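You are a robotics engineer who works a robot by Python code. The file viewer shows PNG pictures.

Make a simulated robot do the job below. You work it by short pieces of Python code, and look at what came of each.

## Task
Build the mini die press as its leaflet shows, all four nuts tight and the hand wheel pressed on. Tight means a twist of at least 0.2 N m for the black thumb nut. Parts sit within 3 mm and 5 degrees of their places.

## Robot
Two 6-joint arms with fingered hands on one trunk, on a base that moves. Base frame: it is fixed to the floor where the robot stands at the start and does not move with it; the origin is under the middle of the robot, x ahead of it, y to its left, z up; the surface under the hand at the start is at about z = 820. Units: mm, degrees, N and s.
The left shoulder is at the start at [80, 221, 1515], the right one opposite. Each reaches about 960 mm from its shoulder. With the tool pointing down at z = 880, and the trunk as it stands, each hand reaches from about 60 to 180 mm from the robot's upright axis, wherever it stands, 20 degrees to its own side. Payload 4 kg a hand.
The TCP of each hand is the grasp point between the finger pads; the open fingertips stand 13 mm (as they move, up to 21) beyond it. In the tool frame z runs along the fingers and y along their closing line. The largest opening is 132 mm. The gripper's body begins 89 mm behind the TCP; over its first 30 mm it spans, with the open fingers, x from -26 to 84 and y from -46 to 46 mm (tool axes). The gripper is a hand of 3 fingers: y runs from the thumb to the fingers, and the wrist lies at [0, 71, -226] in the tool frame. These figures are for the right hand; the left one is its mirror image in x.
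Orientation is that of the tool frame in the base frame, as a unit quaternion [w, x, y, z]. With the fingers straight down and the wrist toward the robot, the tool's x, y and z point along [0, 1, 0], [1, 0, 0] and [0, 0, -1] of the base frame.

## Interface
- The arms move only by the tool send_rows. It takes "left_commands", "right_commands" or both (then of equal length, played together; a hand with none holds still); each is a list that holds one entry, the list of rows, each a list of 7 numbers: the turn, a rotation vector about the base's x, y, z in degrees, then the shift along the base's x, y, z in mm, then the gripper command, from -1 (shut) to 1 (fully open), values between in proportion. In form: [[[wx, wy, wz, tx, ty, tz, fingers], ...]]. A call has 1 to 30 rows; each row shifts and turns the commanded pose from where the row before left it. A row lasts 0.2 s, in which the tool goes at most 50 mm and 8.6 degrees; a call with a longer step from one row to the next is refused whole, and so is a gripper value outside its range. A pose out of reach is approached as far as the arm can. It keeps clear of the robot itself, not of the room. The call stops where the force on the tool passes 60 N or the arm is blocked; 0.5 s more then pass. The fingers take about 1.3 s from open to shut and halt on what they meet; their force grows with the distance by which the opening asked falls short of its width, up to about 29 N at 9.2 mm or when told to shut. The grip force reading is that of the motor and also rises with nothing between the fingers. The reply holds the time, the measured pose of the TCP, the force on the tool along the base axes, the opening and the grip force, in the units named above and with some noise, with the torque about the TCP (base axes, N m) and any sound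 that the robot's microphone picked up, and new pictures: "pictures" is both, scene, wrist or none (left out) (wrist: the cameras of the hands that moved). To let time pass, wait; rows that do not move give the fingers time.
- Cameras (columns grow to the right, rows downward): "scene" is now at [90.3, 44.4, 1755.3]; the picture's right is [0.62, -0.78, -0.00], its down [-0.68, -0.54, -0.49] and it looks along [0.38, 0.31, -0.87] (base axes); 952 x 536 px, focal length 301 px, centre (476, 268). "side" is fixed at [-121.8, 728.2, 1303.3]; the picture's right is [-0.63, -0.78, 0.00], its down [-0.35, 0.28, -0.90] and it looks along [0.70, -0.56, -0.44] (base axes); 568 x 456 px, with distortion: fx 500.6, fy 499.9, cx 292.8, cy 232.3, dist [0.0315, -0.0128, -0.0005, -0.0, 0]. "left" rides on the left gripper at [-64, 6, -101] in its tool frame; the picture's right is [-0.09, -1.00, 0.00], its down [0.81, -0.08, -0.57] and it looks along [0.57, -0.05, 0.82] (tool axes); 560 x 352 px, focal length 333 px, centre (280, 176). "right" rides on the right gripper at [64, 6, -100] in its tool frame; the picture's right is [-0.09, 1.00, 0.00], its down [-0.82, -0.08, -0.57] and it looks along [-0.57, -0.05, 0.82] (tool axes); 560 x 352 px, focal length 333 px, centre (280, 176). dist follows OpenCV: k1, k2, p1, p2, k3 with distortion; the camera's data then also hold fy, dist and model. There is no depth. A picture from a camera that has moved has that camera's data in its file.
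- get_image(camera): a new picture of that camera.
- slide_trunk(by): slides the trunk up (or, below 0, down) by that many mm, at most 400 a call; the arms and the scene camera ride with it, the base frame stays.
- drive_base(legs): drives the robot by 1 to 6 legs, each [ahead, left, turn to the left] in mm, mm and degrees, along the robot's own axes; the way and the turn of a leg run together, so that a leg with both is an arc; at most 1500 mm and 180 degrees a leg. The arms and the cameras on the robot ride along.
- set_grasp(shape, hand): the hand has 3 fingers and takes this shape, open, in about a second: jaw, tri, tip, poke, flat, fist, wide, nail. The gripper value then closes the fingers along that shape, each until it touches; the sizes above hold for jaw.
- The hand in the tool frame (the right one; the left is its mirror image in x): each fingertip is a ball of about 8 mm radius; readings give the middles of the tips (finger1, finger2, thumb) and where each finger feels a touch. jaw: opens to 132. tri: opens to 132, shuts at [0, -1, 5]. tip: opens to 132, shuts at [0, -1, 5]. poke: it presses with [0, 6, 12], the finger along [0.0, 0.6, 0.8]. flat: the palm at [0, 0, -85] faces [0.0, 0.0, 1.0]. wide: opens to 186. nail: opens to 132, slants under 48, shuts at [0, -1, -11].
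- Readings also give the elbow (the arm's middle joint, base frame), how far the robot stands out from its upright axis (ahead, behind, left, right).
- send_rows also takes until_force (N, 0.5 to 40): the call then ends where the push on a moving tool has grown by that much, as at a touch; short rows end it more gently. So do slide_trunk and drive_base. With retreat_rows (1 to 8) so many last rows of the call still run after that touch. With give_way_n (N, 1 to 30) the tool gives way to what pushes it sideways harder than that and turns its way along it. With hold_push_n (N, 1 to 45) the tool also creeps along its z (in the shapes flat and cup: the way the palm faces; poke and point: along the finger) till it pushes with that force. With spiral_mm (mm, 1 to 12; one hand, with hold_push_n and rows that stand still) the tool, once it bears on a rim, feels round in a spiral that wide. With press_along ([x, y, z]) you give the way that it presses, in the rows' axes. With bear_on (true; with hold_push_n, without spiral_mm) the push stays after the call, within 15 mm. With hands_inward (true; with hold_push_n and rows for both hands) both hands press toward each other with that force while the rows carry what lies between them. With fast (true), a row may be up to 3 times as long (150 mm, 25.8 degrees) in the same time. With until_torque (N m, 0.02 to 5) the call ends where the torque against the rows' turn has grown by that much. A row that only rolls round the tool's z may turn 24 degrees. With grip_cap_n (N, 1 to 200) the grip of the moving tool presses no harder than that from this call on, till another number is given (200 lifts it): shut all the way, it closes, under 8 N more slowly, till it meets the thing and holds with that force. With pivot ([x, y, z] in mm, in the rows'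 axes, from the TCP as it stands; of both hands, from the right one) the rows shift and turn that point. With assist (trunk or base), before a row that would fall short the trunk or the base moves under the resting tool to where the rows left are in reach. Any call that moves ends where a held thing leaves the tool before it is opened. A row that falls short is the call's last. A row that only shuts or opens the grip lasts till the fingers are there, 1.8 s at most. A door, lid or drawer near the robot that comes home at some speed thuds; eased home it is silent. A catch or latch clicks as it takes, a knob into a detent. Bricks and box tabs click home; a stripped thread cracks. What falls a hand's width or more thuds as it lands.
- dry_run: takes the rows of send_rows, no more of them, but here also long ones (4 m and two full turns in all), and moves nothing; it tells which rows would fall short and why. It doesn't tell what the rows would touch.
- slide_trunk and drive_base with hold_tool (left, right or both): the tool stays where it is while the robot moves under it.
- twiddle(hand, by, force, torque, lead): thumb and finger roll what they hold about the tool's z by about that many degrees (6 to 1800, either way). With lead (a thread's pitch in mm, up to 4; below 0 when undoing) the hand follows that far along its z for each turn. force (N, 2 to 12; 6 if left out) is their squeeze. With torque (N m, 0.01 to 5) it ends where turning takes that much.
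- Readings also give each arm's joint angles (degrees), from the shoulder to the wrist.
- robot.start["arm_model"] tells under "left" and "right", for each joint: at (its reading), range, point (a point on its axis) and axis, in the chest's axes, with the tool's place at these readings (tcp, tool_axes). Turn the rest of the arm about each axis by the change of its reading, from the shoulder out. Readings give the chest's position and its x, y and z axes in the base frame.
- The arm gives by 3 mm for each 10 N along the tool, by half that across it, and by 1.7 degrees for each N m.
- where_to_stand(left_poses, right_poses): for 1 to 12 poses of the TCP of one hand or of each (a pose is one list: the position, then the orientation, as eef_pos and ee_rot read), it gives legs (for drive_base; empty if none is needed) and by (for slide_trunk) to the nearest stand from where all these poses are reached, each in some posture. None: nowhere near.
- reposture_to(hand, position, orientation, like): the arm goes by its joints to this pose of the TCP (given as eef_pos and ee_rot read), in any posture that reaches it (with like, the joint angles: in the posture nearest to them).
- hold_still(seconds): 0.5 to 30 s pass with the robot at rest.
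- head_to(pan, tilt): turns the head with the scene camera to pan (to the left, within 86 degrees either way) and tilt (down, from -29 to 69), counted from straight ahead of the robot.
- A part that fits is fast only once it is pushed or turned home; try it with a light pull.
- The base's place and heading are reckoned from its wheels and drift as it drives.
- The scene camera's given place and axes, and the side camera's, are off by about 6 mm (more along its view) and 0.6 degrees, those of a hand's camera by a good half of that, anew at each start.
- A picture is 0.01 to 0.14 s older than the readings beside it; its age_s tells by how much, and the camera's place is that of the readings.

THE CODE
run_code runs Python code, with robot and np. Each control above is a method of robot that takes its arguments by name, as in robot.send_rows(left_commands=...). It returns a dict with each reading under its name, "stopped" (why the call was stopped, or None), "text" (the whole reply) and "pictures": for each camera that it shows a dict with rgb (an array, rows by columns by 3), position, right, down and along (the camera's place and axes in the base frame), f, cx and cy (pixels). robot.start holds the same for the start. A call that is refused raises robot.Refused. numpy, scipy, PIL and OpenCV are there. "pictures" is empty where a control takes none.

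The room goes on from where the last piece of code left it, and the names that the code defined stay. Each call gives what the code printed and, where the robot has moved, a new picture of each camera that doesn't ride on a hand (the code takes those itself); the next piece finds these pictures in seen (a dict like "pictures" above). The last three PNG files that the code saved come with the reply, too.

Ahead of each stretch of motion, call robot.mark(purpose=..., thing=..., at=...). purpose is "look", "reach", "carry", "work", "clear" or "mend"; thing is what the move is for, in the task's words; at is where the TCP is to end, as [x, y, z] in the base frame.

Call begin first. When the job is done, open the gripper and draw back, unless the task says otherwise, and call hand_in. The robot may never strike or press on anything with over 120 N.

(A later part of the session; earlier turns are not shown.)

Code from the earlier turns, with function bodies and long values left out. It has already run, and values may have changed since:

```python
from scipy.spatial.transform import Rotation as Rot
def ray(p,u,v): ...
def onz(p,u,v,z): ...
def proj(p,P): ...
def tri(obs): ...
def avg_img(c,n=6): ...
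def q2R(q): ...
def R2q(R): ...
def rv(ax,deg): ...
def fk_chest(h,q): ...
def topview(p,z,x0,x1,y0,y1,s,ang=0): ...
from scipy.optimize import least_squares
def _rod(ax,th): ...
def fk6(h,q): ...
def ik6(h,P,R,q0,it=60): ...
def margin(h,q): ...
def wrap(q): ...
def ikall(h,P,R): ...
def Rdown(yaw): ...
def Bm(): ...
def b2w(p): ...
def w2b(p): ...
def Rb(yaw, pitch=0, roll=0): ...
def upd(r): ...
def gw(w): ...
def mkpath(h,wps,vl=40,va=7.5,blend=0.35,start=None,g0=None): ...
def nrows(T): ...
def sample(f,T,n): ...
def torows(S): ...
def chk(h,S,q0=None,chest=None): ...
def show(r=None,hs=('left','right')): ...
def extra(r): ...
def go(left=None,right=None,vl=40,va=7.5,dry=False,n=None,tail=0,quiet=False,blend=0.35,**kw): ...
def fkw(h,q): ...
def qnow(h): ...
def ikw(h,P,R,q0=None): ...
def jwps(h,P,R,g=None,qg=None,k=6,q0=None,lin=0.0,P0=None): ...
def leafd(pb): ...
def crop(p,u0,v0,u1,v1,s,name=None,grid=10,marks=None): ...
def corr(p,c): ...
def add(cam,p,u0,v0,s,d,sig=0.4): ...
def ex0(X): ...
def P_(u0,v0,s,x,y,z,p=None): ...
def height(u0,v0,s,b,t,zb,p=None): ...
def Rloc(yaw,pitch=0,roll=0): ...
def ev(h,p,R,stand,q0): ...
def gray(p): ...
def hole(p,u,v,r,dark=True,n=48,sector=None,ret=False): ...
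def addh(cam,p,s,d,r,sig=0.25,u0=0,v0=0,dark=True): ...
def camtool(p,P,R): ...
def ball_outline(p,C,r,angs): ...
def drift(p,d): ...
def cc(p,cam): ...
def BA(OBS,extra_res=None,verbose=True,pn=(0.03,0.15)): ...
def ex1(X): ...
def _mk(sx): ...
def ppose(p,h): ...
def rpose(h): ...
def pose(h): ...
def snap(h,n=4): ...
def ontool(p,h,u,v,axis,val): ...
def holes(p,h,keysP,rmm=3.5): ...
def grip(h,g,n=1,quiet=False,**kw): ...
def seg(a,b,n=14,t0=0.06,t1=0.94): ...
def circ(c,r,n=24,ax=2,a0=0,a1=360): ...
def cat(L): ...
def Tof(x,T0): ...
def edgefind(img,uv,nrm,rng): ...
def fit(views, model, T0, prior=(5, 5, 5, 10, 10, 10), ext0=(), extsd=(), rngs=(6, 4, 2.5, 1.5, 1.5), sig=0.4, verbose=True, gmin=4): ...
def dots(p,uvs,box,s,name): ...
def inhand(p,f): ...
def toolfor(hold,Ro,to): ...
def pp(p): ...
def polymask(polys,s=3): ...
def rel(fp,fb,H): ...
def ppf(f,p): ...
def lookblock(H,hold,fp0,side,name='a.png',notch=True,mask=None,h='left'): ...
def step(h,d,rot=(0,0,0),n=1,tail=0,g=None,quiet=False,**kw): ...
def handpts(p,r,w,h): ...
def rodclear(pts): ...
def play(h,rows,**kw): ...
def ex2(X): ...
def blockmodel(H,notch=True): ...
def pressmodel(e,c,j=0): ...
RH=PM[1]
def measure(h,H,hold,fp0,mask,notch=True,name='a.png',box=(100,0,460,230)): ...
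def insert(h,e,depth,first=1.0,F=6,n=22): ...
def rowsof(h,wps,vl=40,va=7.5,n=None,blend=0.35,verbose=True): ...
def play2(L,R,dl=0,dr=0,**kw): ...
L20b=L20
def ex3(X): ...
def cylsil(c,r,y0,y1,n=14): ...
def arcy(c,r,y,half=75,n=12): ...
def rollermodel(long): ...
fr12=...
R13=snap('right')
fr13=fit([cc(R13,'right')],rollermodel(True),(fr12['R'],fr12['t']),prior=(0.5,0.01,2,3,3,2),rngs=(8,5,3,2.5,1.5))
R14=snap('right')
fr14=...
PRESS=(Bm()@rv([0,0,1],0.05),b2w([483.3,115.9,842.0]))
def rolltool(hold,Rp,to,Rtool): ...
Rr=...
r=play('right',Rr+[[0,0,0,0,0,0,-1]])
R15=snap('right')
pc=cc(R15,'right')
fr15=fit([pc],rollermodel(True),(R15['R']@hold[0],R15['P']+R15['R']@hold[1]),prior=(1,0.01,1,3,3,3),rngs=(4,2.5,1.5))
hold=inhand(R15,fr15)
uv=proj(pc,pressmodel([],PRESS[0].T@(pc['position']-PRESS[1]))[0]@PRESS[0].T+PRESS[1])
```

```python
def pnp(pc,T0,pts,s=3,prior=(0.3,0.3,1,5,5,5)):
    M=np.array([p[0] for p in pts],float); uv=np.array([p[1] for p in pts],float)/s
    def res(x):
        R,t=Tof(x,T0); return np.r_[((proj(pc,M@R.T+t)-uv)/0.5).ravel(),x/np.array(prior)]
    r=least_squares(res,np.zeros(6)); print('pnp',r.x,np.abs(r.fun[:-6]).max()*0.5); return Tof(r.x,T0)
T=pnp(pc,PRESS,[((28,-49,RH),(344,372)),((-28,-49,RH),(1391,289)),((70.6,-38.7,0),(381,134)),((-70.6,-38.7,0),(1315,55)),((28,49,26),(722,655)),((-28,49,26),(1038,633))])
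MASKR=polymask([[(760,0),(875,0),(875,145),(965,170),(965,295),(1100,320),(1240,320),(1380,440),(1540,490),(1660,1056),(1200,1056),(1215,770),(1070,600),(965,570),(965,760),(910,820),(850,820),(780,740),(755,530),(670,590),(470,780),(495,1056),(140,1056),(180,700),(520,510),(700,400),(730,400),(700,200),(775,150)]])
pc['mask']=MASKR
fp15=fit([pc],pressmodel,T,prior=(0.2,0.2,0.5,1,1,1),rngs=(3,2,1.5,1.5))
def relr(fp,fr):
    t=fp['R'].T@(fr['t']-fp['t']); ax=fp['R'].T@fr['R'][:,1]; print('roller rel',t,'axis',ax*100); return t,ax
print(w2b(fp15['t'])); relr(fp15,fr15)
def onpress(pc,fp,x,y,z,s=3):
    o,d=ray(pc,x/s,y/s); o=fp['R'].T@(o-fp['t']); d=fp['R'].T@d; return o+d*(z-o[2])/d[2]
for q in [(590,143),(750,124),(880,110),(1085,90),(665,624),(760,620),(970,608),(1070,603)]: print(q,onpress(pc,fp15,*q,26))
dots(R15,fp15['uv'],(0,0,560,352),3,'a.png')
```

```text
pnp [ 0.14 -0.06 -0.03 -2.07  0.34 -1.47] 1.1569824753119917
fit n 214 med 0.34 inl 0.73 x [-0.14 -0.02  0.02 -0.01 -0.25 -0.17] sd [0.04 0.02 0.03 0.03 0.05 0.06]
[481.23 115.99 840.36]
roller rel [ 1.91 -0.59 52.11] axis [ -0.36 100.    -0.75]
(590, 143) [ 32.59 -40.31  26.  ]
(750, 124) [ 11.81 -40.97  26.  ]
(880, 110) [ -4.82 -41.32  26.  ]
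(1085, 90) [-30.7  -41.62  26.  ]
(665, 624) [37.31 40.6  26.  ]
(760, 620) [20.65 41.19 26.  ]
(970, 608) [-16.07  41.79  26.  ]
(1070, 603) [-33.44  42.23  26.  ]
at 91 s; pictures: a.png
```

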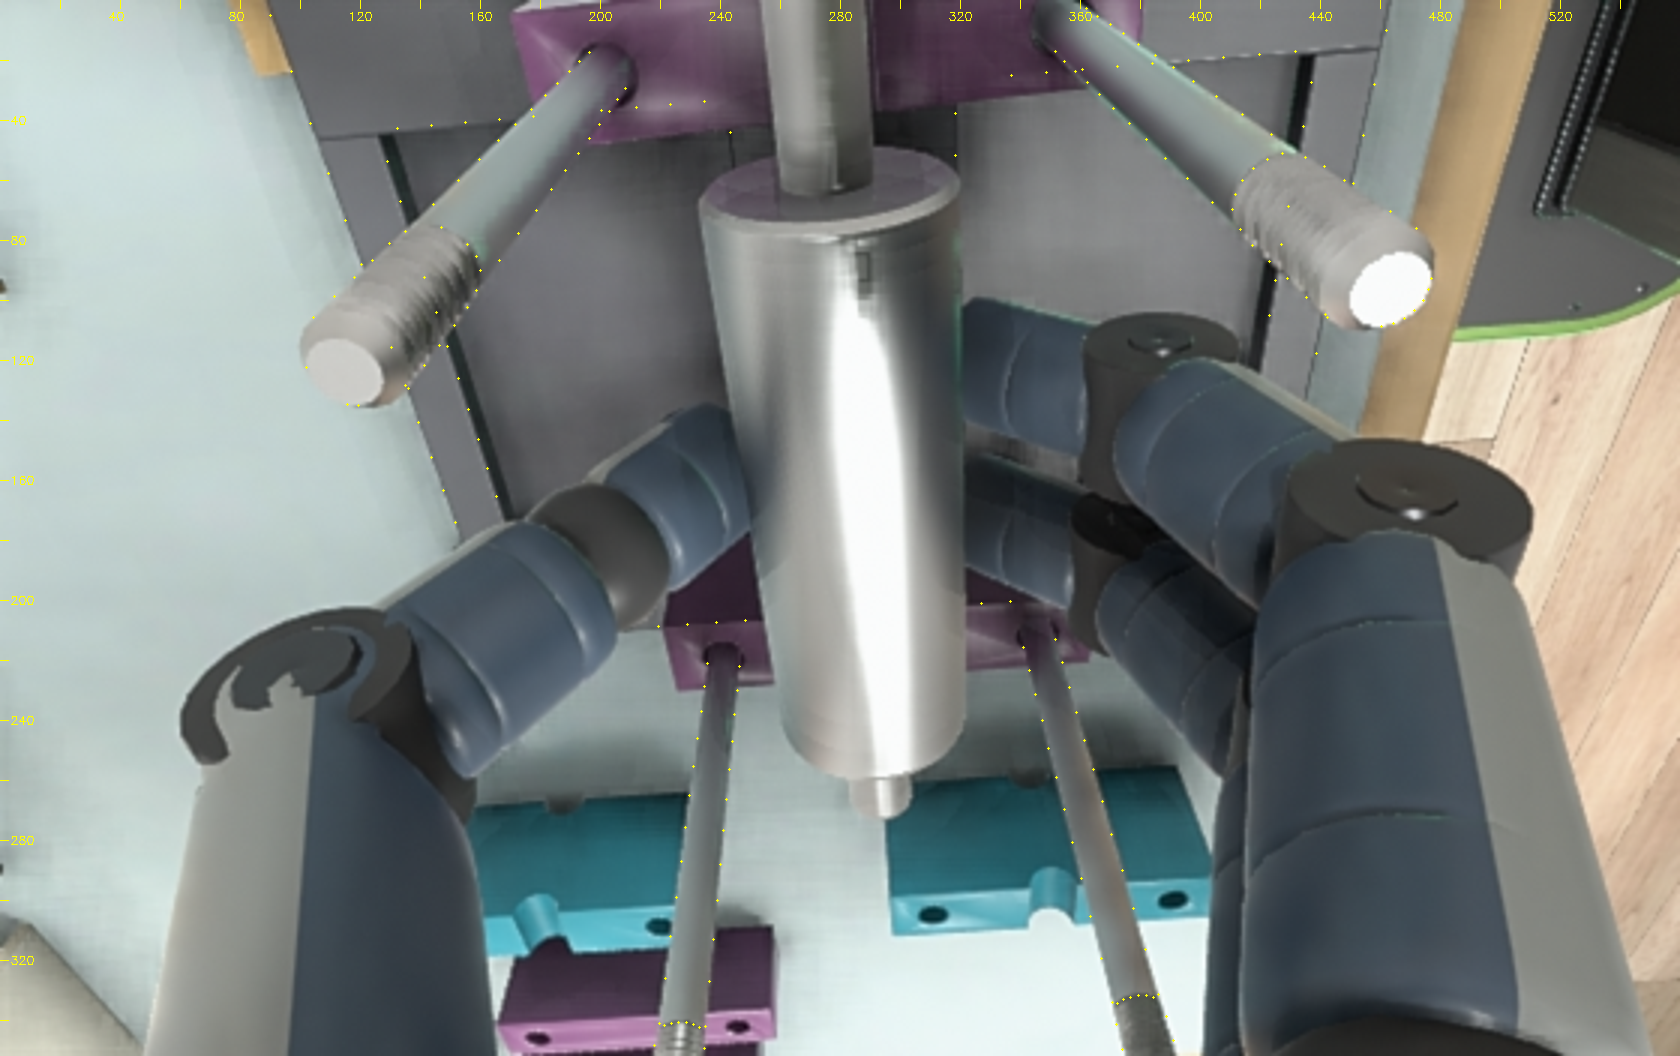

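```python
def measr(hold,fp0,long,mask,name='a.png'):
    p=snap('right'); pc=cc(p,'right')
    fr=fit([pc],rollermodel(long),(p['R']@hold[0],p['P']+p['R']@hold[1]),prior=(1,0.01,1,3,3,3),rngs=(4,2.5,1.5))
    pc['mask']=mask
    fp=fit([pc],pressmodel,(fp0['R'],fp0['t']),prior=(0.2,0.2,0.5,2,2,2),rngs=(10,7,4,2.5,1.5,1.5))
    t,ax=relr(fp,fr); dots(p,fp['uv']+fr['uv'],(0,0,560,352),2.6,name); return p,fp,fr,t,ax
step('right',[-1.9,0.7,-9.5],n=2,tail=1)
p,fp16r,fr16,t,ax=measr(hold,fp15,True,MASKR)
```

```text
right b [483.64 115.77 884.34] yaw -178.7 z [-0.018, 0.002, -1.0] F [-0.55  0.26 -4.5 ] T [-0.02  0.01 -0.02] w 23.8 g 29.5 q [-25, -5, 107, -16, -66, -155]
  | right_touch: [[12.4, 14.9, 3.0], [-11.5, 14.0, 4.0], [-0.2, -12.5, 2.7]]
  | right joints allow a turn about the tool's z of: [80.0, -10.0]
fit n 109 med 0.19 inl 0.88 x [ 0.05  0.   -0.02 -0.    0.02 -0.02] sd [0.1  0.01 0.05 0.03 0.07 0.13]
fit n 194 med 0.27 inl 0.76 x [0.09 0.08 0.01 1.78 2.29 0.61] sd [0.04 0.02 0.02 0.03 0.07 0.05]
roller rel [-0.11  0.13 43.43] axis [ -0.41 100.    -0.74]
at 92 s; pictures: scene, side, a.png
```

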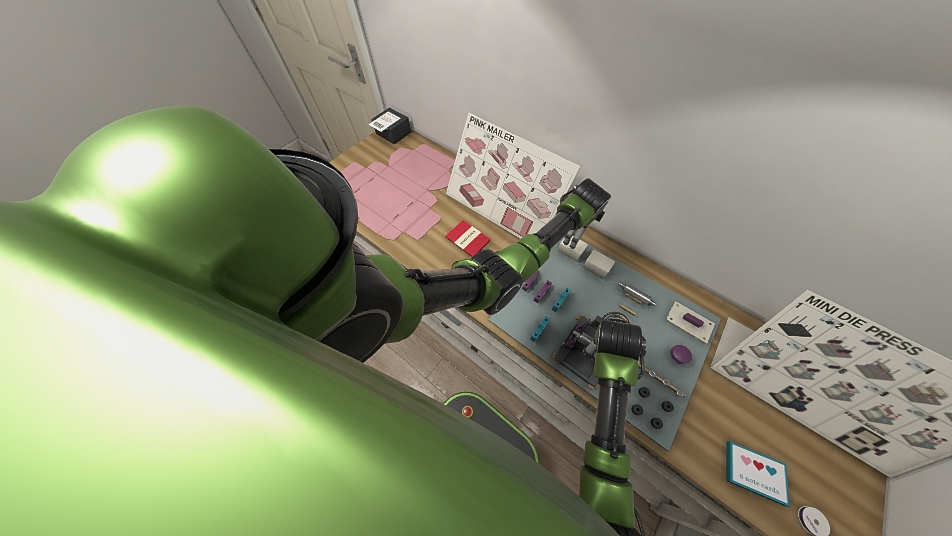

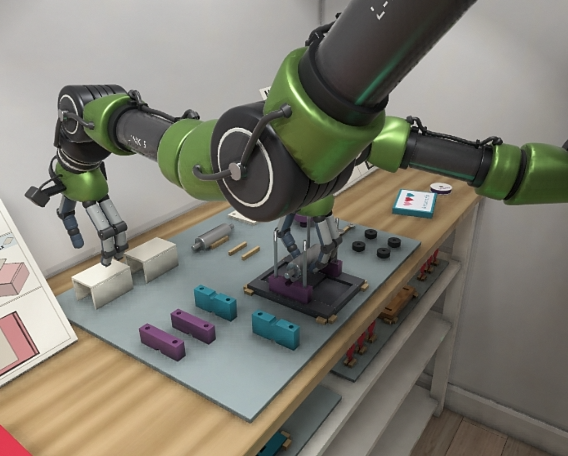

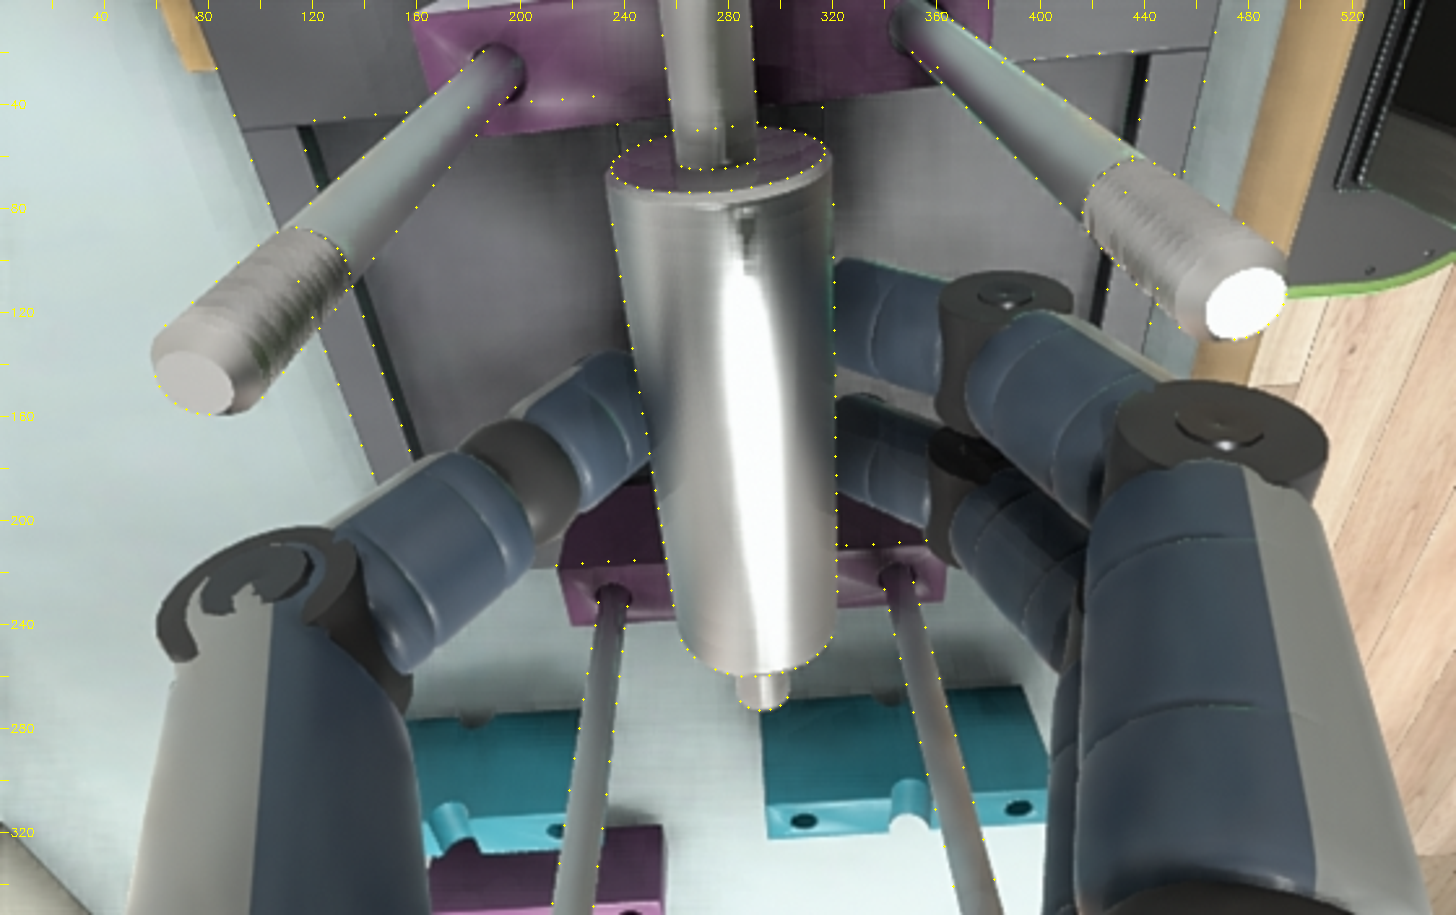

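```python
step('right',[0.1,0,-21],n=8,until_force=7)
p,fp17r,fr17,t,ax=measr(hold,fp16r,True,MASKR)
```

```text
right b [482.43 116.12 867.5 ] yaw -178.8 z [-0.016, 0.001, -1.0] F [-0.71  0.42  3.5 ] T [ 0.03 -0.01 -0.01] w 23.6 g 28.7 q [-25, -5, 104, -16, -63, -154]
  | right_touch: [[11.9, 15.0, 3.5], [-11.0, 14.2, 2.6], [0.1, -12.2, 1.5]]
  | right joints allow a turn about the tool's z of: [90.0, -10.0]
fit n 109 med 0.21 inl 0.83 x [ 0.63  0.   -0.12  0.06  0.17  0.16] sd [0.14 0.01 0.05 0.03 0.1  0.17]
fit n 155 med 0.37 inl 0.75 x [-0.05  0.    0.02 -0.19  0.05  1.02] sd [0.03 0.02 0.03 0.03 0.05 0.06]
roller rel [-1.07  0.53 25.74] axis [ -0.13 100.     0.3 ]
at 94 s; pictures: scene, side, a.png
```

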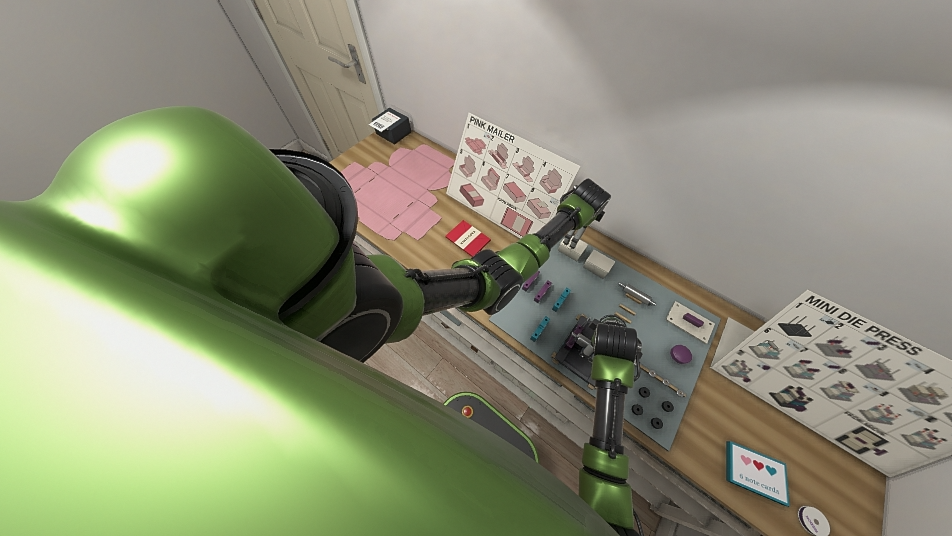

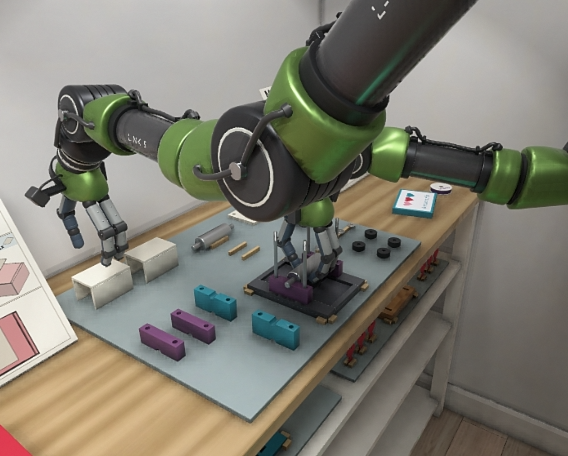

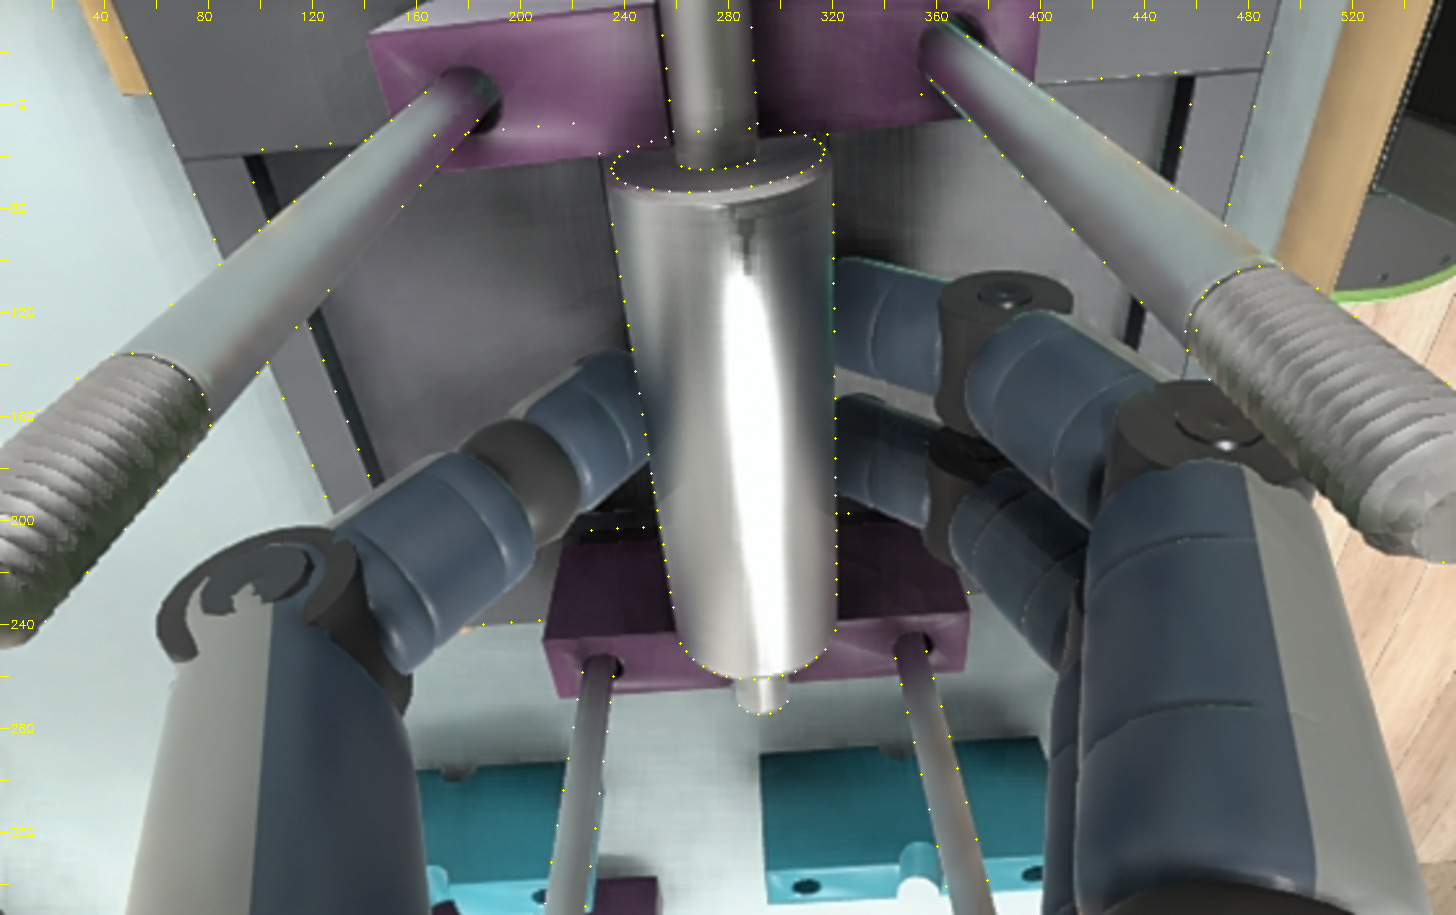

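```python
P0,R0_=pose('right')
robot.mark(purpose='clear',thing='long roller',at=b2w([600,-125,1000]).tolist())
grip('right',gw(42),quiet=True)
Rr,SR,m=rowsof('right',[(P0+[0,0,122],None),(b2w([600,-125,1000]),Rb(148))],blend=0.25)
print([round(rodclear(handpts(p,r,(g+1)*66,'right'))) for p,r,g in SR])
if m>=1: r=play('right',Rr); show(r,['right']); extra(r)
def tablemodel():
    def m(e,c,j=0):
        A,L,H,t=e if len(e) else TM; s=1 if c[1]>0 else -1
        E=[seg([-A,-L,0],[A,-L,0],14),seg([-A,L,0],[A,L,0],14),seg([-A,-L,0],[-A,L,0],16),seg([A,-L,0],[A,L,0],16)]
        if m.legs:
            for sx in(-1,1):
                E+=[seg([sx*A,s*L,0],[sx*A,s*L,-H],12),seg([sx*(A-t),s*L,-5],[sx*(A-t),s*L,-H],10),seg([sx*A,s*L,-H],[sx*(A-t),s*L,-H],4,0.2,0.8)]
        return cat(E)
    m.legs=True
    return m
TM=(25.75,37.5,45,4)
L21=snap('left'); pc=cc(L21,'left')
fT1=fit([pc],tablemodel(),(Bm(),b2w([753.5,322.5,873])),prior=(0.1,0.1,2,5,5,0.3),ext0=TM,extsd=(1,1,2,1),rngs=(10,6,4,2.5,1.5)); print(w2b(fT1['t']))
m2=tablemodel(); m2.legs=False
fT2=fit([pc],m2,(Bm(),b2w([748.9,221,873])),prior=(0.1,0.1,2,5,5,0.3),ext0=fT1['ext'],extsd=(.1,.1,.1,.1),rngs=(6,4,2.5,1.5)); print(w2b(fT2['t']))
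dots(L21,fT1['uv']+fT2['uv'],(180,0,400,310),3.5,'a.png')
```

```text
right 12 min margin 11 q [   7.   14.  104.  -16.  -81. -158.]
[22, 23, 23, 24, 26, 25, 29, 40, 68, 101, 133, 157, 167]
right b [ 599.9  -126.26  996.02] yaw 148.2 z [-0.002, -0.0, -1.0] F [ 0.17  0.58 -0.3 ] T [-0.03  0.02  0.01] w 42.0 g 0.1 q [7, 14, 104, -16, -80, -158]
  | right joints allow a turn about the tool's z of: [70.0, -10.0]
fit n 112 med 0.22 inl 0.86 x [-1.64  0.51 -0.19  2.21 -2.67  0.02 26.22 38.26 43.75  4.03] sd [0.19 0.2  0.13 0.06 0.16 0.3  0.07 0.1  1.08 0.1 ]
[755.71 319.83 873.02]
fit n 60 med 0.17 inl 0.98 x [ 0.    0.    0.05  0.43 -1.16  0.07 26.26 40.3  43.75  4.03] sd [0.1  0.1  0.15 0.06 0.36 0.3  0.07 0.15 0.1  0.1 ]
[749.33 219.84 873.07]
at 100 s; pictures: scene, side, a.png
```

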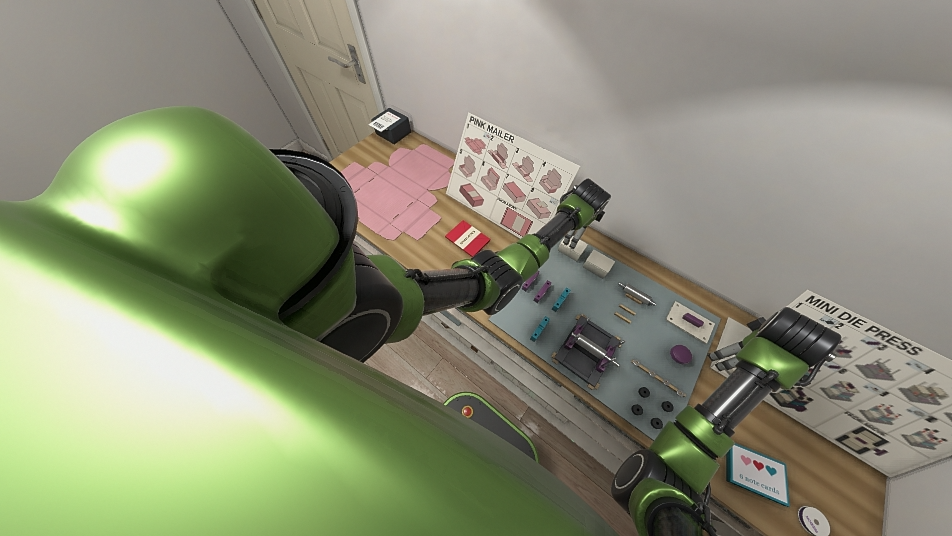

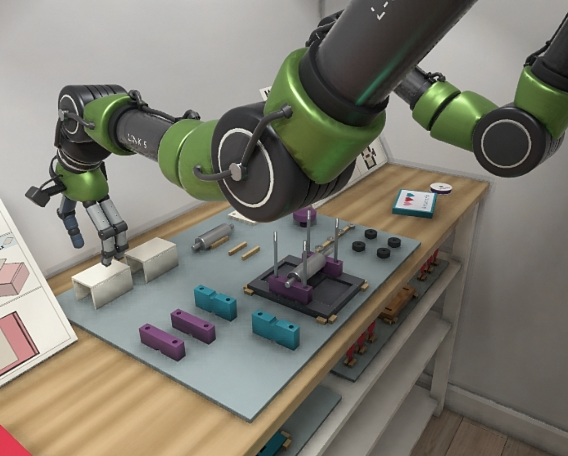

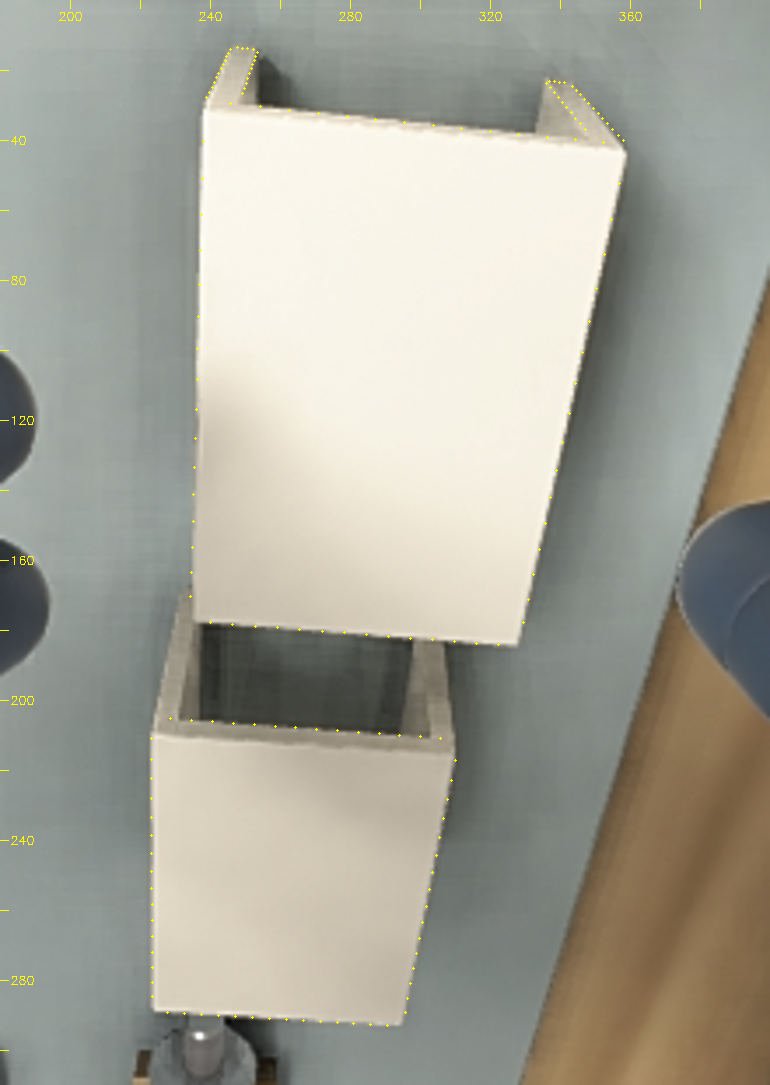

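```python
def tablemodel(legs=True):
    def m(e,c,j=0):
        A,L,H,t=e if len(e) else TM; s=1 if c[1]>0 else -1
        E=[seg([-A,-s*L,0],[A,-s*L,0],14),seg([-A+t,s*L,-t],[A-t,s*L,-t],14),seg([-A,-L,0],[-A,L,0],16),seg([A,-L,0],[A,L,0],16)]
        for sx in(-1,1):
            if legs: E+=[seg([sx*A,s*L,0],[sx*A,s*L,-H],12),seg([sx*A,s*L,-H],[sx*(A-t),s*L,-H],5,0.2,0.8)]
            else: E+=[seg([sx*A,s*L,0],[sx*A,s*L,-28],12),seg([sx*(A-t),s*L,-5],[sx*(A-t),s*L,-28],8)]
        return cat(E)
    return m
TM=(26,37.7,45,4)
fT1=fit([pc],tablemodel(),(Bm(),b2w([755.6,319.6,873])),prior=(0.2,0.2,2,5,5,2),ext0=TM,extsd=(1,1,2,.05),rngs=(3,2.5,1.5)); print(w2b(fT1['t']))
fT2=fit([pc],tablemodel(False),(Bm(),b2w([749.3,217.6,873])),prior=(0.2,0.2,2,5,5,2),ext0=TM,extsd=(1,1,.1,.5),rngs=(3,2.5,1.5)); print(w2b(fT2['t']))
dots(L21,fT1['uv']+fT2['uv'],(180,0,400,310),3.5,'a.png')
```

```text
fit n 94 med 0.17 inl 0.96 x [-0.58  0.34 -0.03  0.05 -0.15  0.39 26.15 38.1  43.17  4.  ] sd [0.2  0.21 0.12 0.14 0.86 1.82 0.32 0.47 1.21 0.05]
[755.65 319.45 873.39]
fit n 99 med 0.16 inl 0.96 x [ 0.    0.08  0.13 -0.02  0.94  0.48 26.15 38.42 45.    4.08] sd [0.19 0.19 0.11 0.08 2.08 1.82 0.32 0.49 0.1  0.11]
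[749.28 218.54 873.48]
at 100 s; pictures: a.png
```

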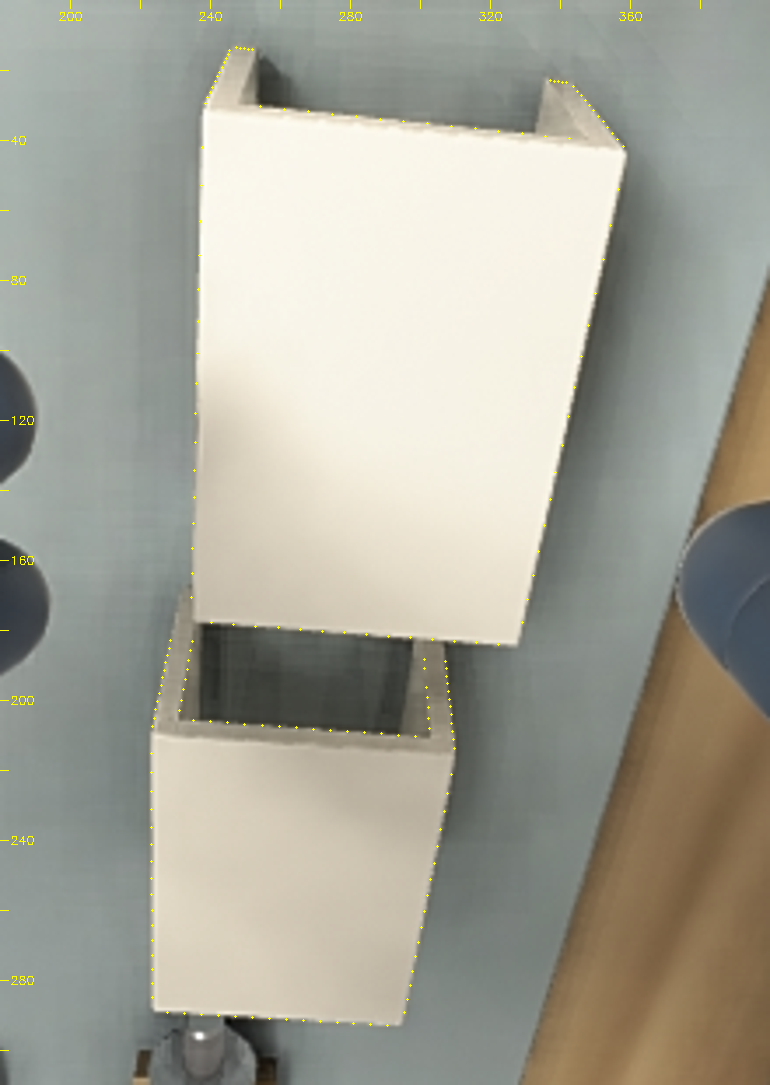

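```python
# pocket depth from an earlier close view
pc_=cc(L20b,'left'); pressmodel.z0={1:27,-1:27}; pc_['mask']=polymask([[(0,500),(130,350),(410,270),(480,340),(500,520),(330,850),(340,1056),(0,1056)],[(1200,500),(1300,430),(1680,730),(1680,1056),(1360,1056)],[(610,235),(1050,265),(1075,330),(1058,420),(580,390)]])
f_=fit([pc_],pressmodel,PRESS,prior=(0.3,0.3,1,3,3,3),rngs=(8,5,3,2,1.5)); print(w2b(f_['t']))
def onplane(pc,fp,x,y,axis,val,s=3):
    o,d=ray(pc,x/s,y/s); o=fp['R'].T@(o-fp['t']); d=fp['R'].T@d; return o+d*(val-o[axis])/d[axis]
print(onplane(pc_,f_,427,186,0,-70.6),onplane(pc_,f_,1222,260,0,70.6),onplane(pc_,f_,416,195,2,0),onplane(pc_,f_,1232,272,2,0))
robot.mark(purpose='reach',thing='first table',at=b2w([756.3,319.5,872]).tolist())
go(left=[(b2w([756.3,319.5,872]),Rb(180),gw(66))],vl=20,tail=1)
L22=snap('left'); pc=cc(L22,'left')
fT=fit([pc],tablemodel(),(fT1['R'],fT1['t']),prior=(0.2,0.2,2,3,3,2),ext0=(26.05,38.05,45,4),extsd=(.1,.1,2,.5),rngs=(8,5,3,2.5,1.5)); print(w2b(fT['t']),inhand(L22,fT)[1],L22['tips'])
dots(L22,fT['uv'],(100,0,460,300),3.5,'a.png')
```

```text
fit n 137 med 0.15 inl 0.91 x [ 0.04 -0.07 -0.2   0.37 -0.71 -3.86] sd [0.04 0.03 0.06 0.04 0.05 0.06]
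[483.67 115.19 838.14]
[-70.6  -38.72  -5.89] [ 70.6  -38.44  -5.88] [-70.37 -38.46   0.  ] [ 70.59 -38.43  -0.  ]
left b [756.03 319.67 871.17] yaw -179.9 z [0.001, -0.003, -1.0] F [-0.42  0.33 -0.6 ] T [ 0.02 -0.01  0.01] w 65.8 g 0.1 q [-8, 36, 47, -8, -44, -167]
  | left joints allow a turn about the tool's z of: [0.0, -50.0]
fit n 94 med 0.15 inl 0.97 x [ 0.37 -0.07  0.05 -0.43  0.21 -0.37 26.06 38.04 40.29  4.56] sd [0.21 0.13 0.08 0.04 0.16 0.24 0.07 0.09 0.55 0.43]
[755.21 319.66 873.02] [ 0.01  0.82 -1.85] [[-12.   41.2   5.2]
 [ 11.3  41.4   4.4]
 [ -0.7 -42.8   4.2]]
at 102 s; pictures: scene, side, a.png
```

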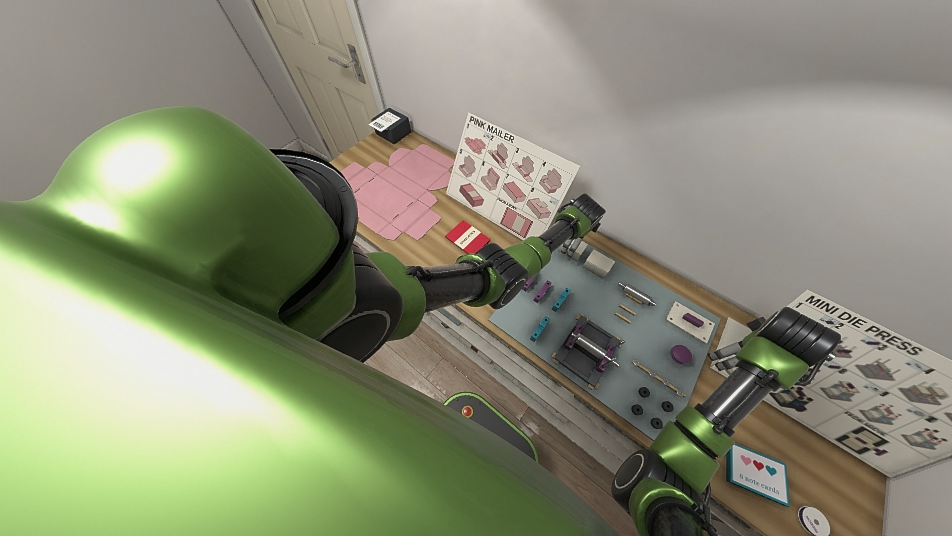

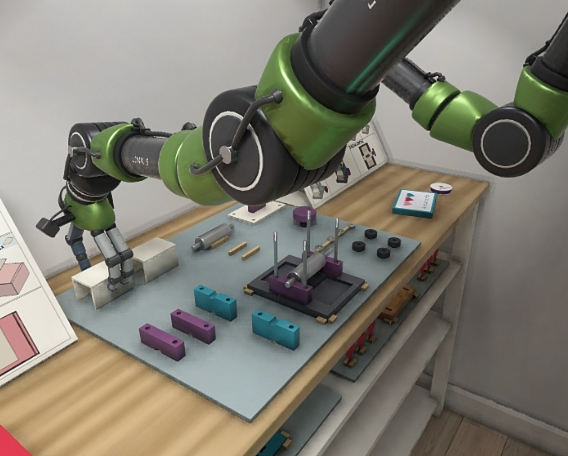

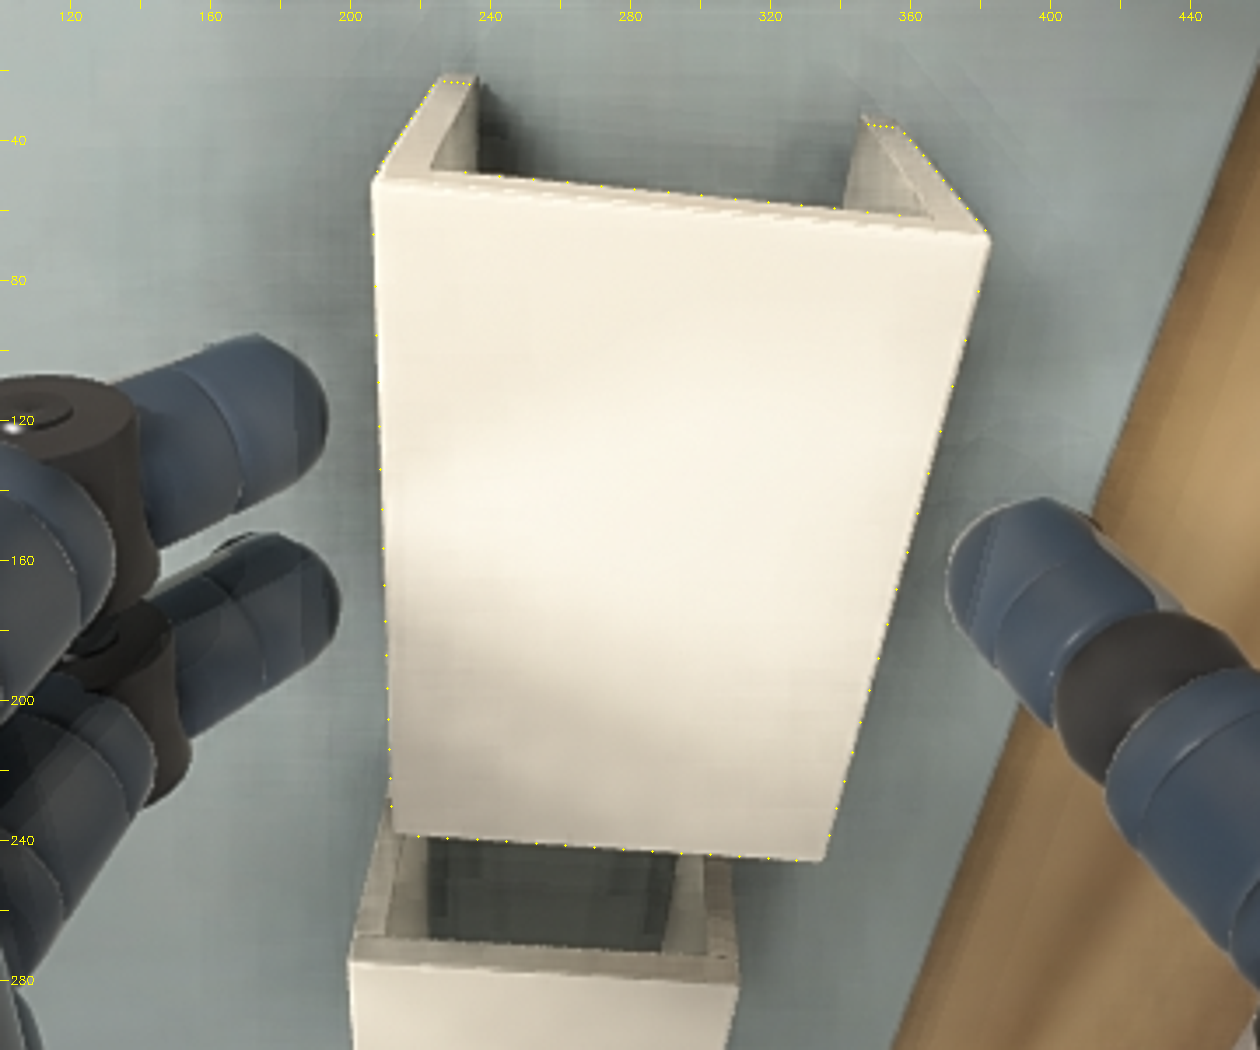

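```python
fT=fit([pc],tablemodel(),(fT['R'],fT['t']),prior=(0.2,0.2,2,3,3,2),ext0=(26.05,38.05,45.7,4),extsd=(.1,.1,.3,.3),rngs=(3,2.5,1.5)); TM=(26.05,38.05,45.7,4.0)
grip('left',-1,grip_cap_n=12)
L23=snap('left'); pc=cc(L23,'left')
fT=fit([pc],tablemodel(),(fT['R'],fT['t']),prior=(2,2,2,3,3,2),rngs=(8,5,3,2.5,1.5)); hold=inhand(L23,fT); print(w2b(fT['t']),hold[1],Rot.from_matrix(Bm().T@fT['R']).as_rotvec(degrees=True))
dots(L23,fT['uv'],(100,0,460,300),3.5,'a.png')
PD=6.0
def tablepose(side,th,a_out,z_out,l=0):
    Rl=rv([0,1,0],side*th); c=np.array([side*a_out,l,z_out])-Rl@np.array([side*TM[0],0,-TM[2]]); return Rl,c
for th in (7,8,9,10):
    Rl,c=tablepose(1,th,69.8,-PD); P,R=toolfor(hold,Rl,c)
    print(th,[ (round(np.hypot((P+R@t)[0]+0.5,(P+R@t)[2]-25.7)-22,1)) for t in L23['tips']],'inner leg',c+Rl@[-26,0,-45.7])
```

```text
fit n 94 med 0.15 inl 0.96 x [-0.04  0.02 -0.02  0.   -0.03 -0.06 26.08 38.05 45.26  4.55] sd [0.15 0.11 0.08 0.04 0.16 0.24 0.07 0.09 0.59 0.36]
left b [755.85 319.82 870.97] yaw -179.8 z [0.001, -0.003, -1.0] F [0.32 0.74 0.3 ] T [ 0.02  0.01 -0.03] w 48.5 g 11.8 q [-8, 36, 47, -8, -44, -167]
  | left_touch: [[-12.4, 27.4, 5.0], [11.9, 26.5, 5.3], [-0.1, -25.4, 3.8]]
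  | left joints allow a turn about the tool's z of: [0.0, -50.0]
[[-12.4, 31.4, 4.8], [11.9, 31.3, 5.4], [-0.8, -31.9, 3.3]]
fit n 94 med 0.14 inl 0.97 x [-0.18 -1.04  0.09 -0.39 -0.14  0.59] sd [0.07 0.15 0.08 0.04 0.03 0.08]
[754.83 319.5  873.56] [ 0.33  1.02 -2.59] [-0.44 -0.74  0.1 ]
7 [np.float64(1.3), np.float64(0.9), np.float64(60.1)] inner leg [18.14  0.    0.34]
8 [np.float64(2.5), np.float64(2.1), np.float64(60.8)] inner leg [18.26  0.    1.24]
9 [np.float64(3.7), np.float64(3.2), np.float64(61.4)] inner leg [18.39  0.    2.14]
10 [np.float64(4.9), np.float64(4.4), np.float64(62.0)] inner leg [18.54  0.    3.04]
at 103 s; pictures: scene, side, a.png
```

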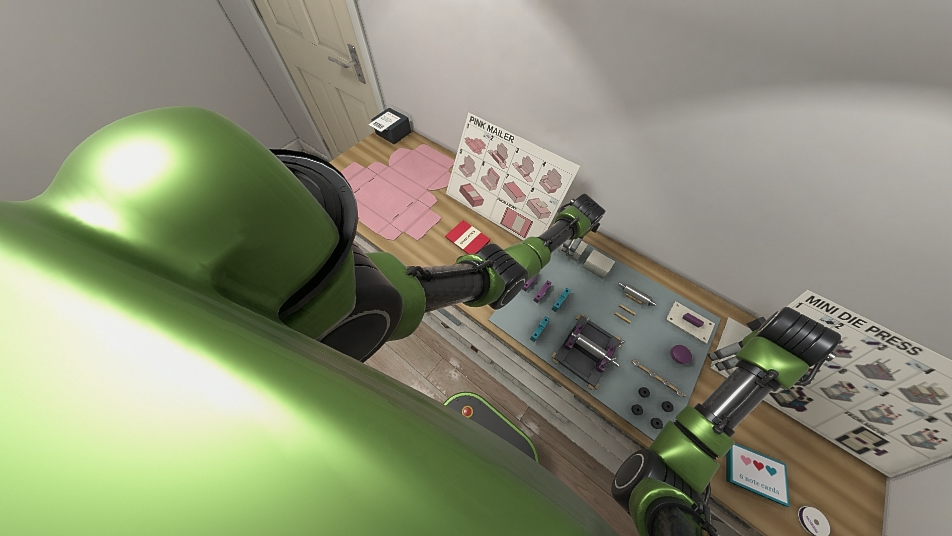

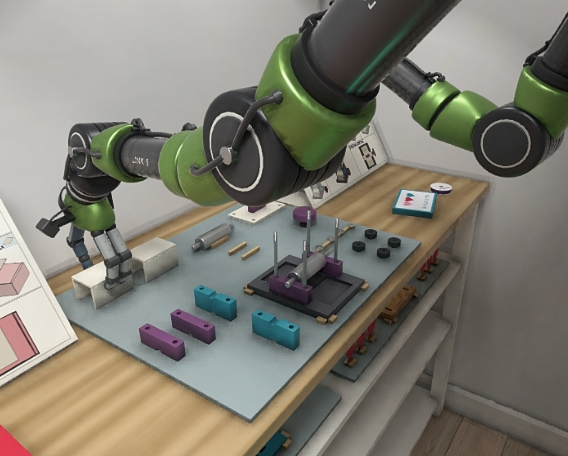

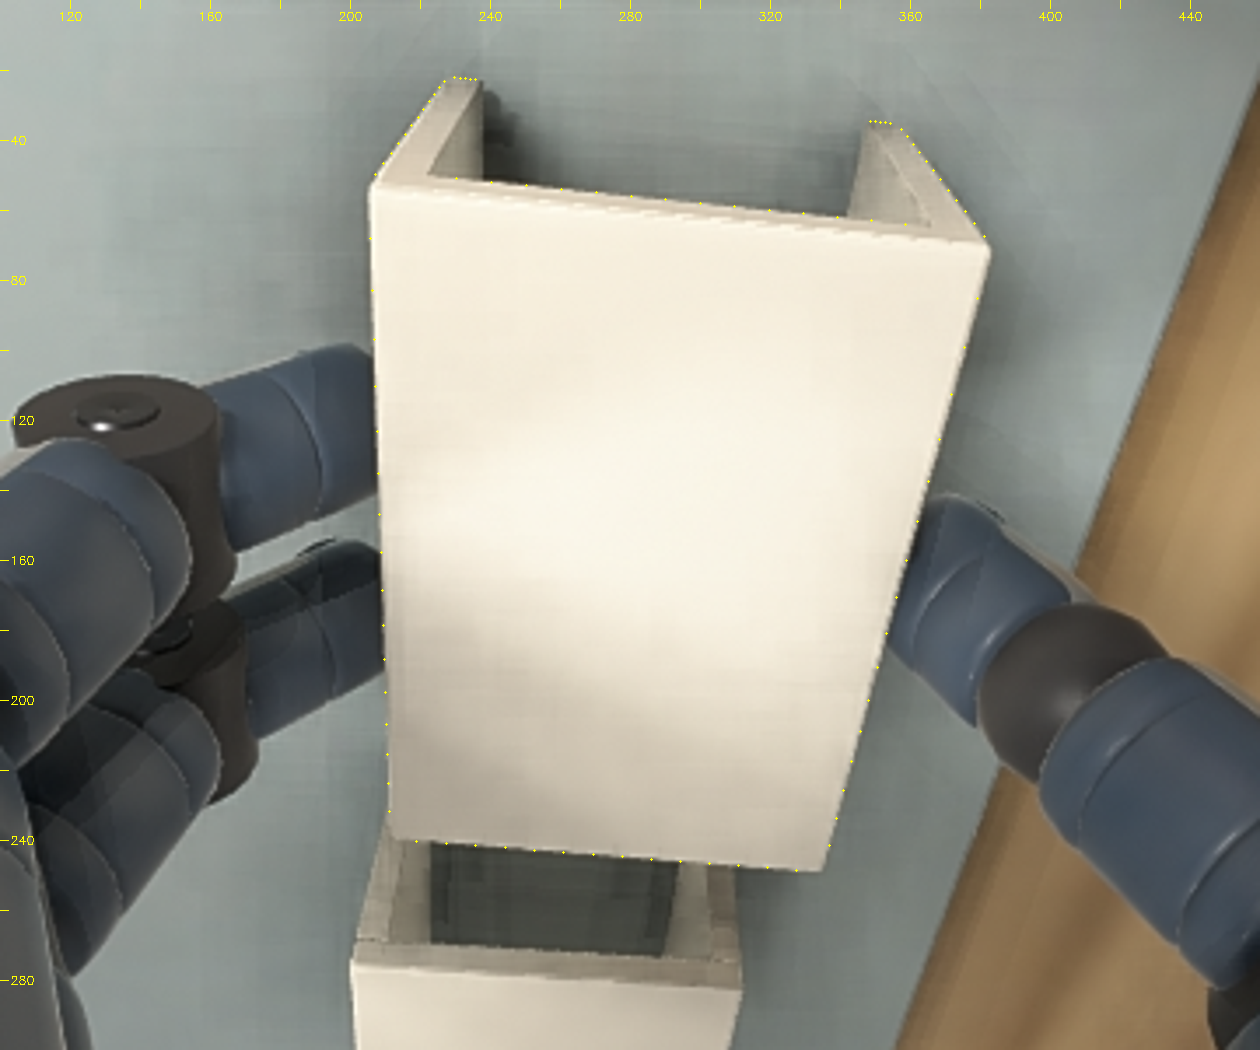

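```python
PRESS=(Bm()@rv([0,0,1],0.0),b2w([483.5,115.6,841.7]))
def tabletool(hold,fp,side,th,a_out,z_out,l=0):
    Rl,c=tablepose(side,th,a_out,z_out,l); return toolfor(hold,fp[0]@Rl,fp[1]+fp[0]@c)
P,R=tabletool(hold,PRESS,1,8,72,10); P0,R0_=pose('left'); pb=w2b(P)
wl=[(P0+b2w([-4,-3,62]),None),(b2w([630,pb[1]+2,930]),R),(P+b2w([22,0,5]),R),(P,R)]
Lr,SL,m=rowsof('left',wl,vl=35); print([w2b(s[0]).round().tolist() for s in SL])
robot.mark(purpose='carry',thing='first table',at=tabletool(hold,PRESS,1,8,69.8,-6)[0].tolist())
if m>=1:
    r=play('left',Lr+[[0,0,0,0,0,0,-1]]); show(r,['left']); extra(r)
    L24=snap('left'); pc=cc(L24,'left')
    fT=fit([pc],tablemodel(),(L24['R']@hold[0],L24['P']+L24['R']@hold[1]),prior=(2,2,2,3,3,2),rngs=(4,2.5,1.5)); hold=inhand(L24,fT); print(hold[1])
    uv=proj(pc,pressmodel([],PRESS[0].T@(pc['position']-PRESS[1]))[0]@PRESS[0].T+PRESS[1])
    dots(L24,[uv]+fT['uv'],(0,0,560,352),3,'a.png')
```

```text
left 14 min margin 4 q [ -36.   18.   82.  -19.  -75. -143.]
[[756.0, 320.0, 871.0], [755.0, 319.0, 885.0], [753.0, 317.0, 916.0], [744.0, 304.0, 932.0], [727.0, 277.0, 932.0], [711.0, 250.0, 932.0], [695.0, 223.0, 932.0], [678.0, 196.0, 931.0], [662.0, 169.0, 931.0], [645.0, 143.0, 930.0], [625.0, 122.0, 927.0], [598.0, 117.0, 918.0], [569.0, 116.0, 907.0], [546.0, 116.0, 900.0], [537.0, 116.0, 898.0]]
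left b [536.44 118.   899.36] yaw -180.0 z [-0.148, 0.005, -0.989] F [-0.34 -0.11  0.1 ] T [-0.02 -0.05  0.  ] w 48.1 g 11.7 q [-36, 18, 83, -19, -75, -143]
  | left_touch: [[-11.9, 27.6, 4.7], [12.5, 27.1, 5.0], [-0.1, -25.1, 4.1]]
  | left joints allow a turn about the tool's z of: [20.0, -80.0]
fit n 94 med 0.15 inl 1.0 x [ 0.05 -0.14  0.05  0.02  0.01  0.03] sd [0.07 0.16 0.09 0.04 0.04 0.08]
[ 0.31  1.01 -2.62]
at 106 s; pictures: scene, side, a.png
```

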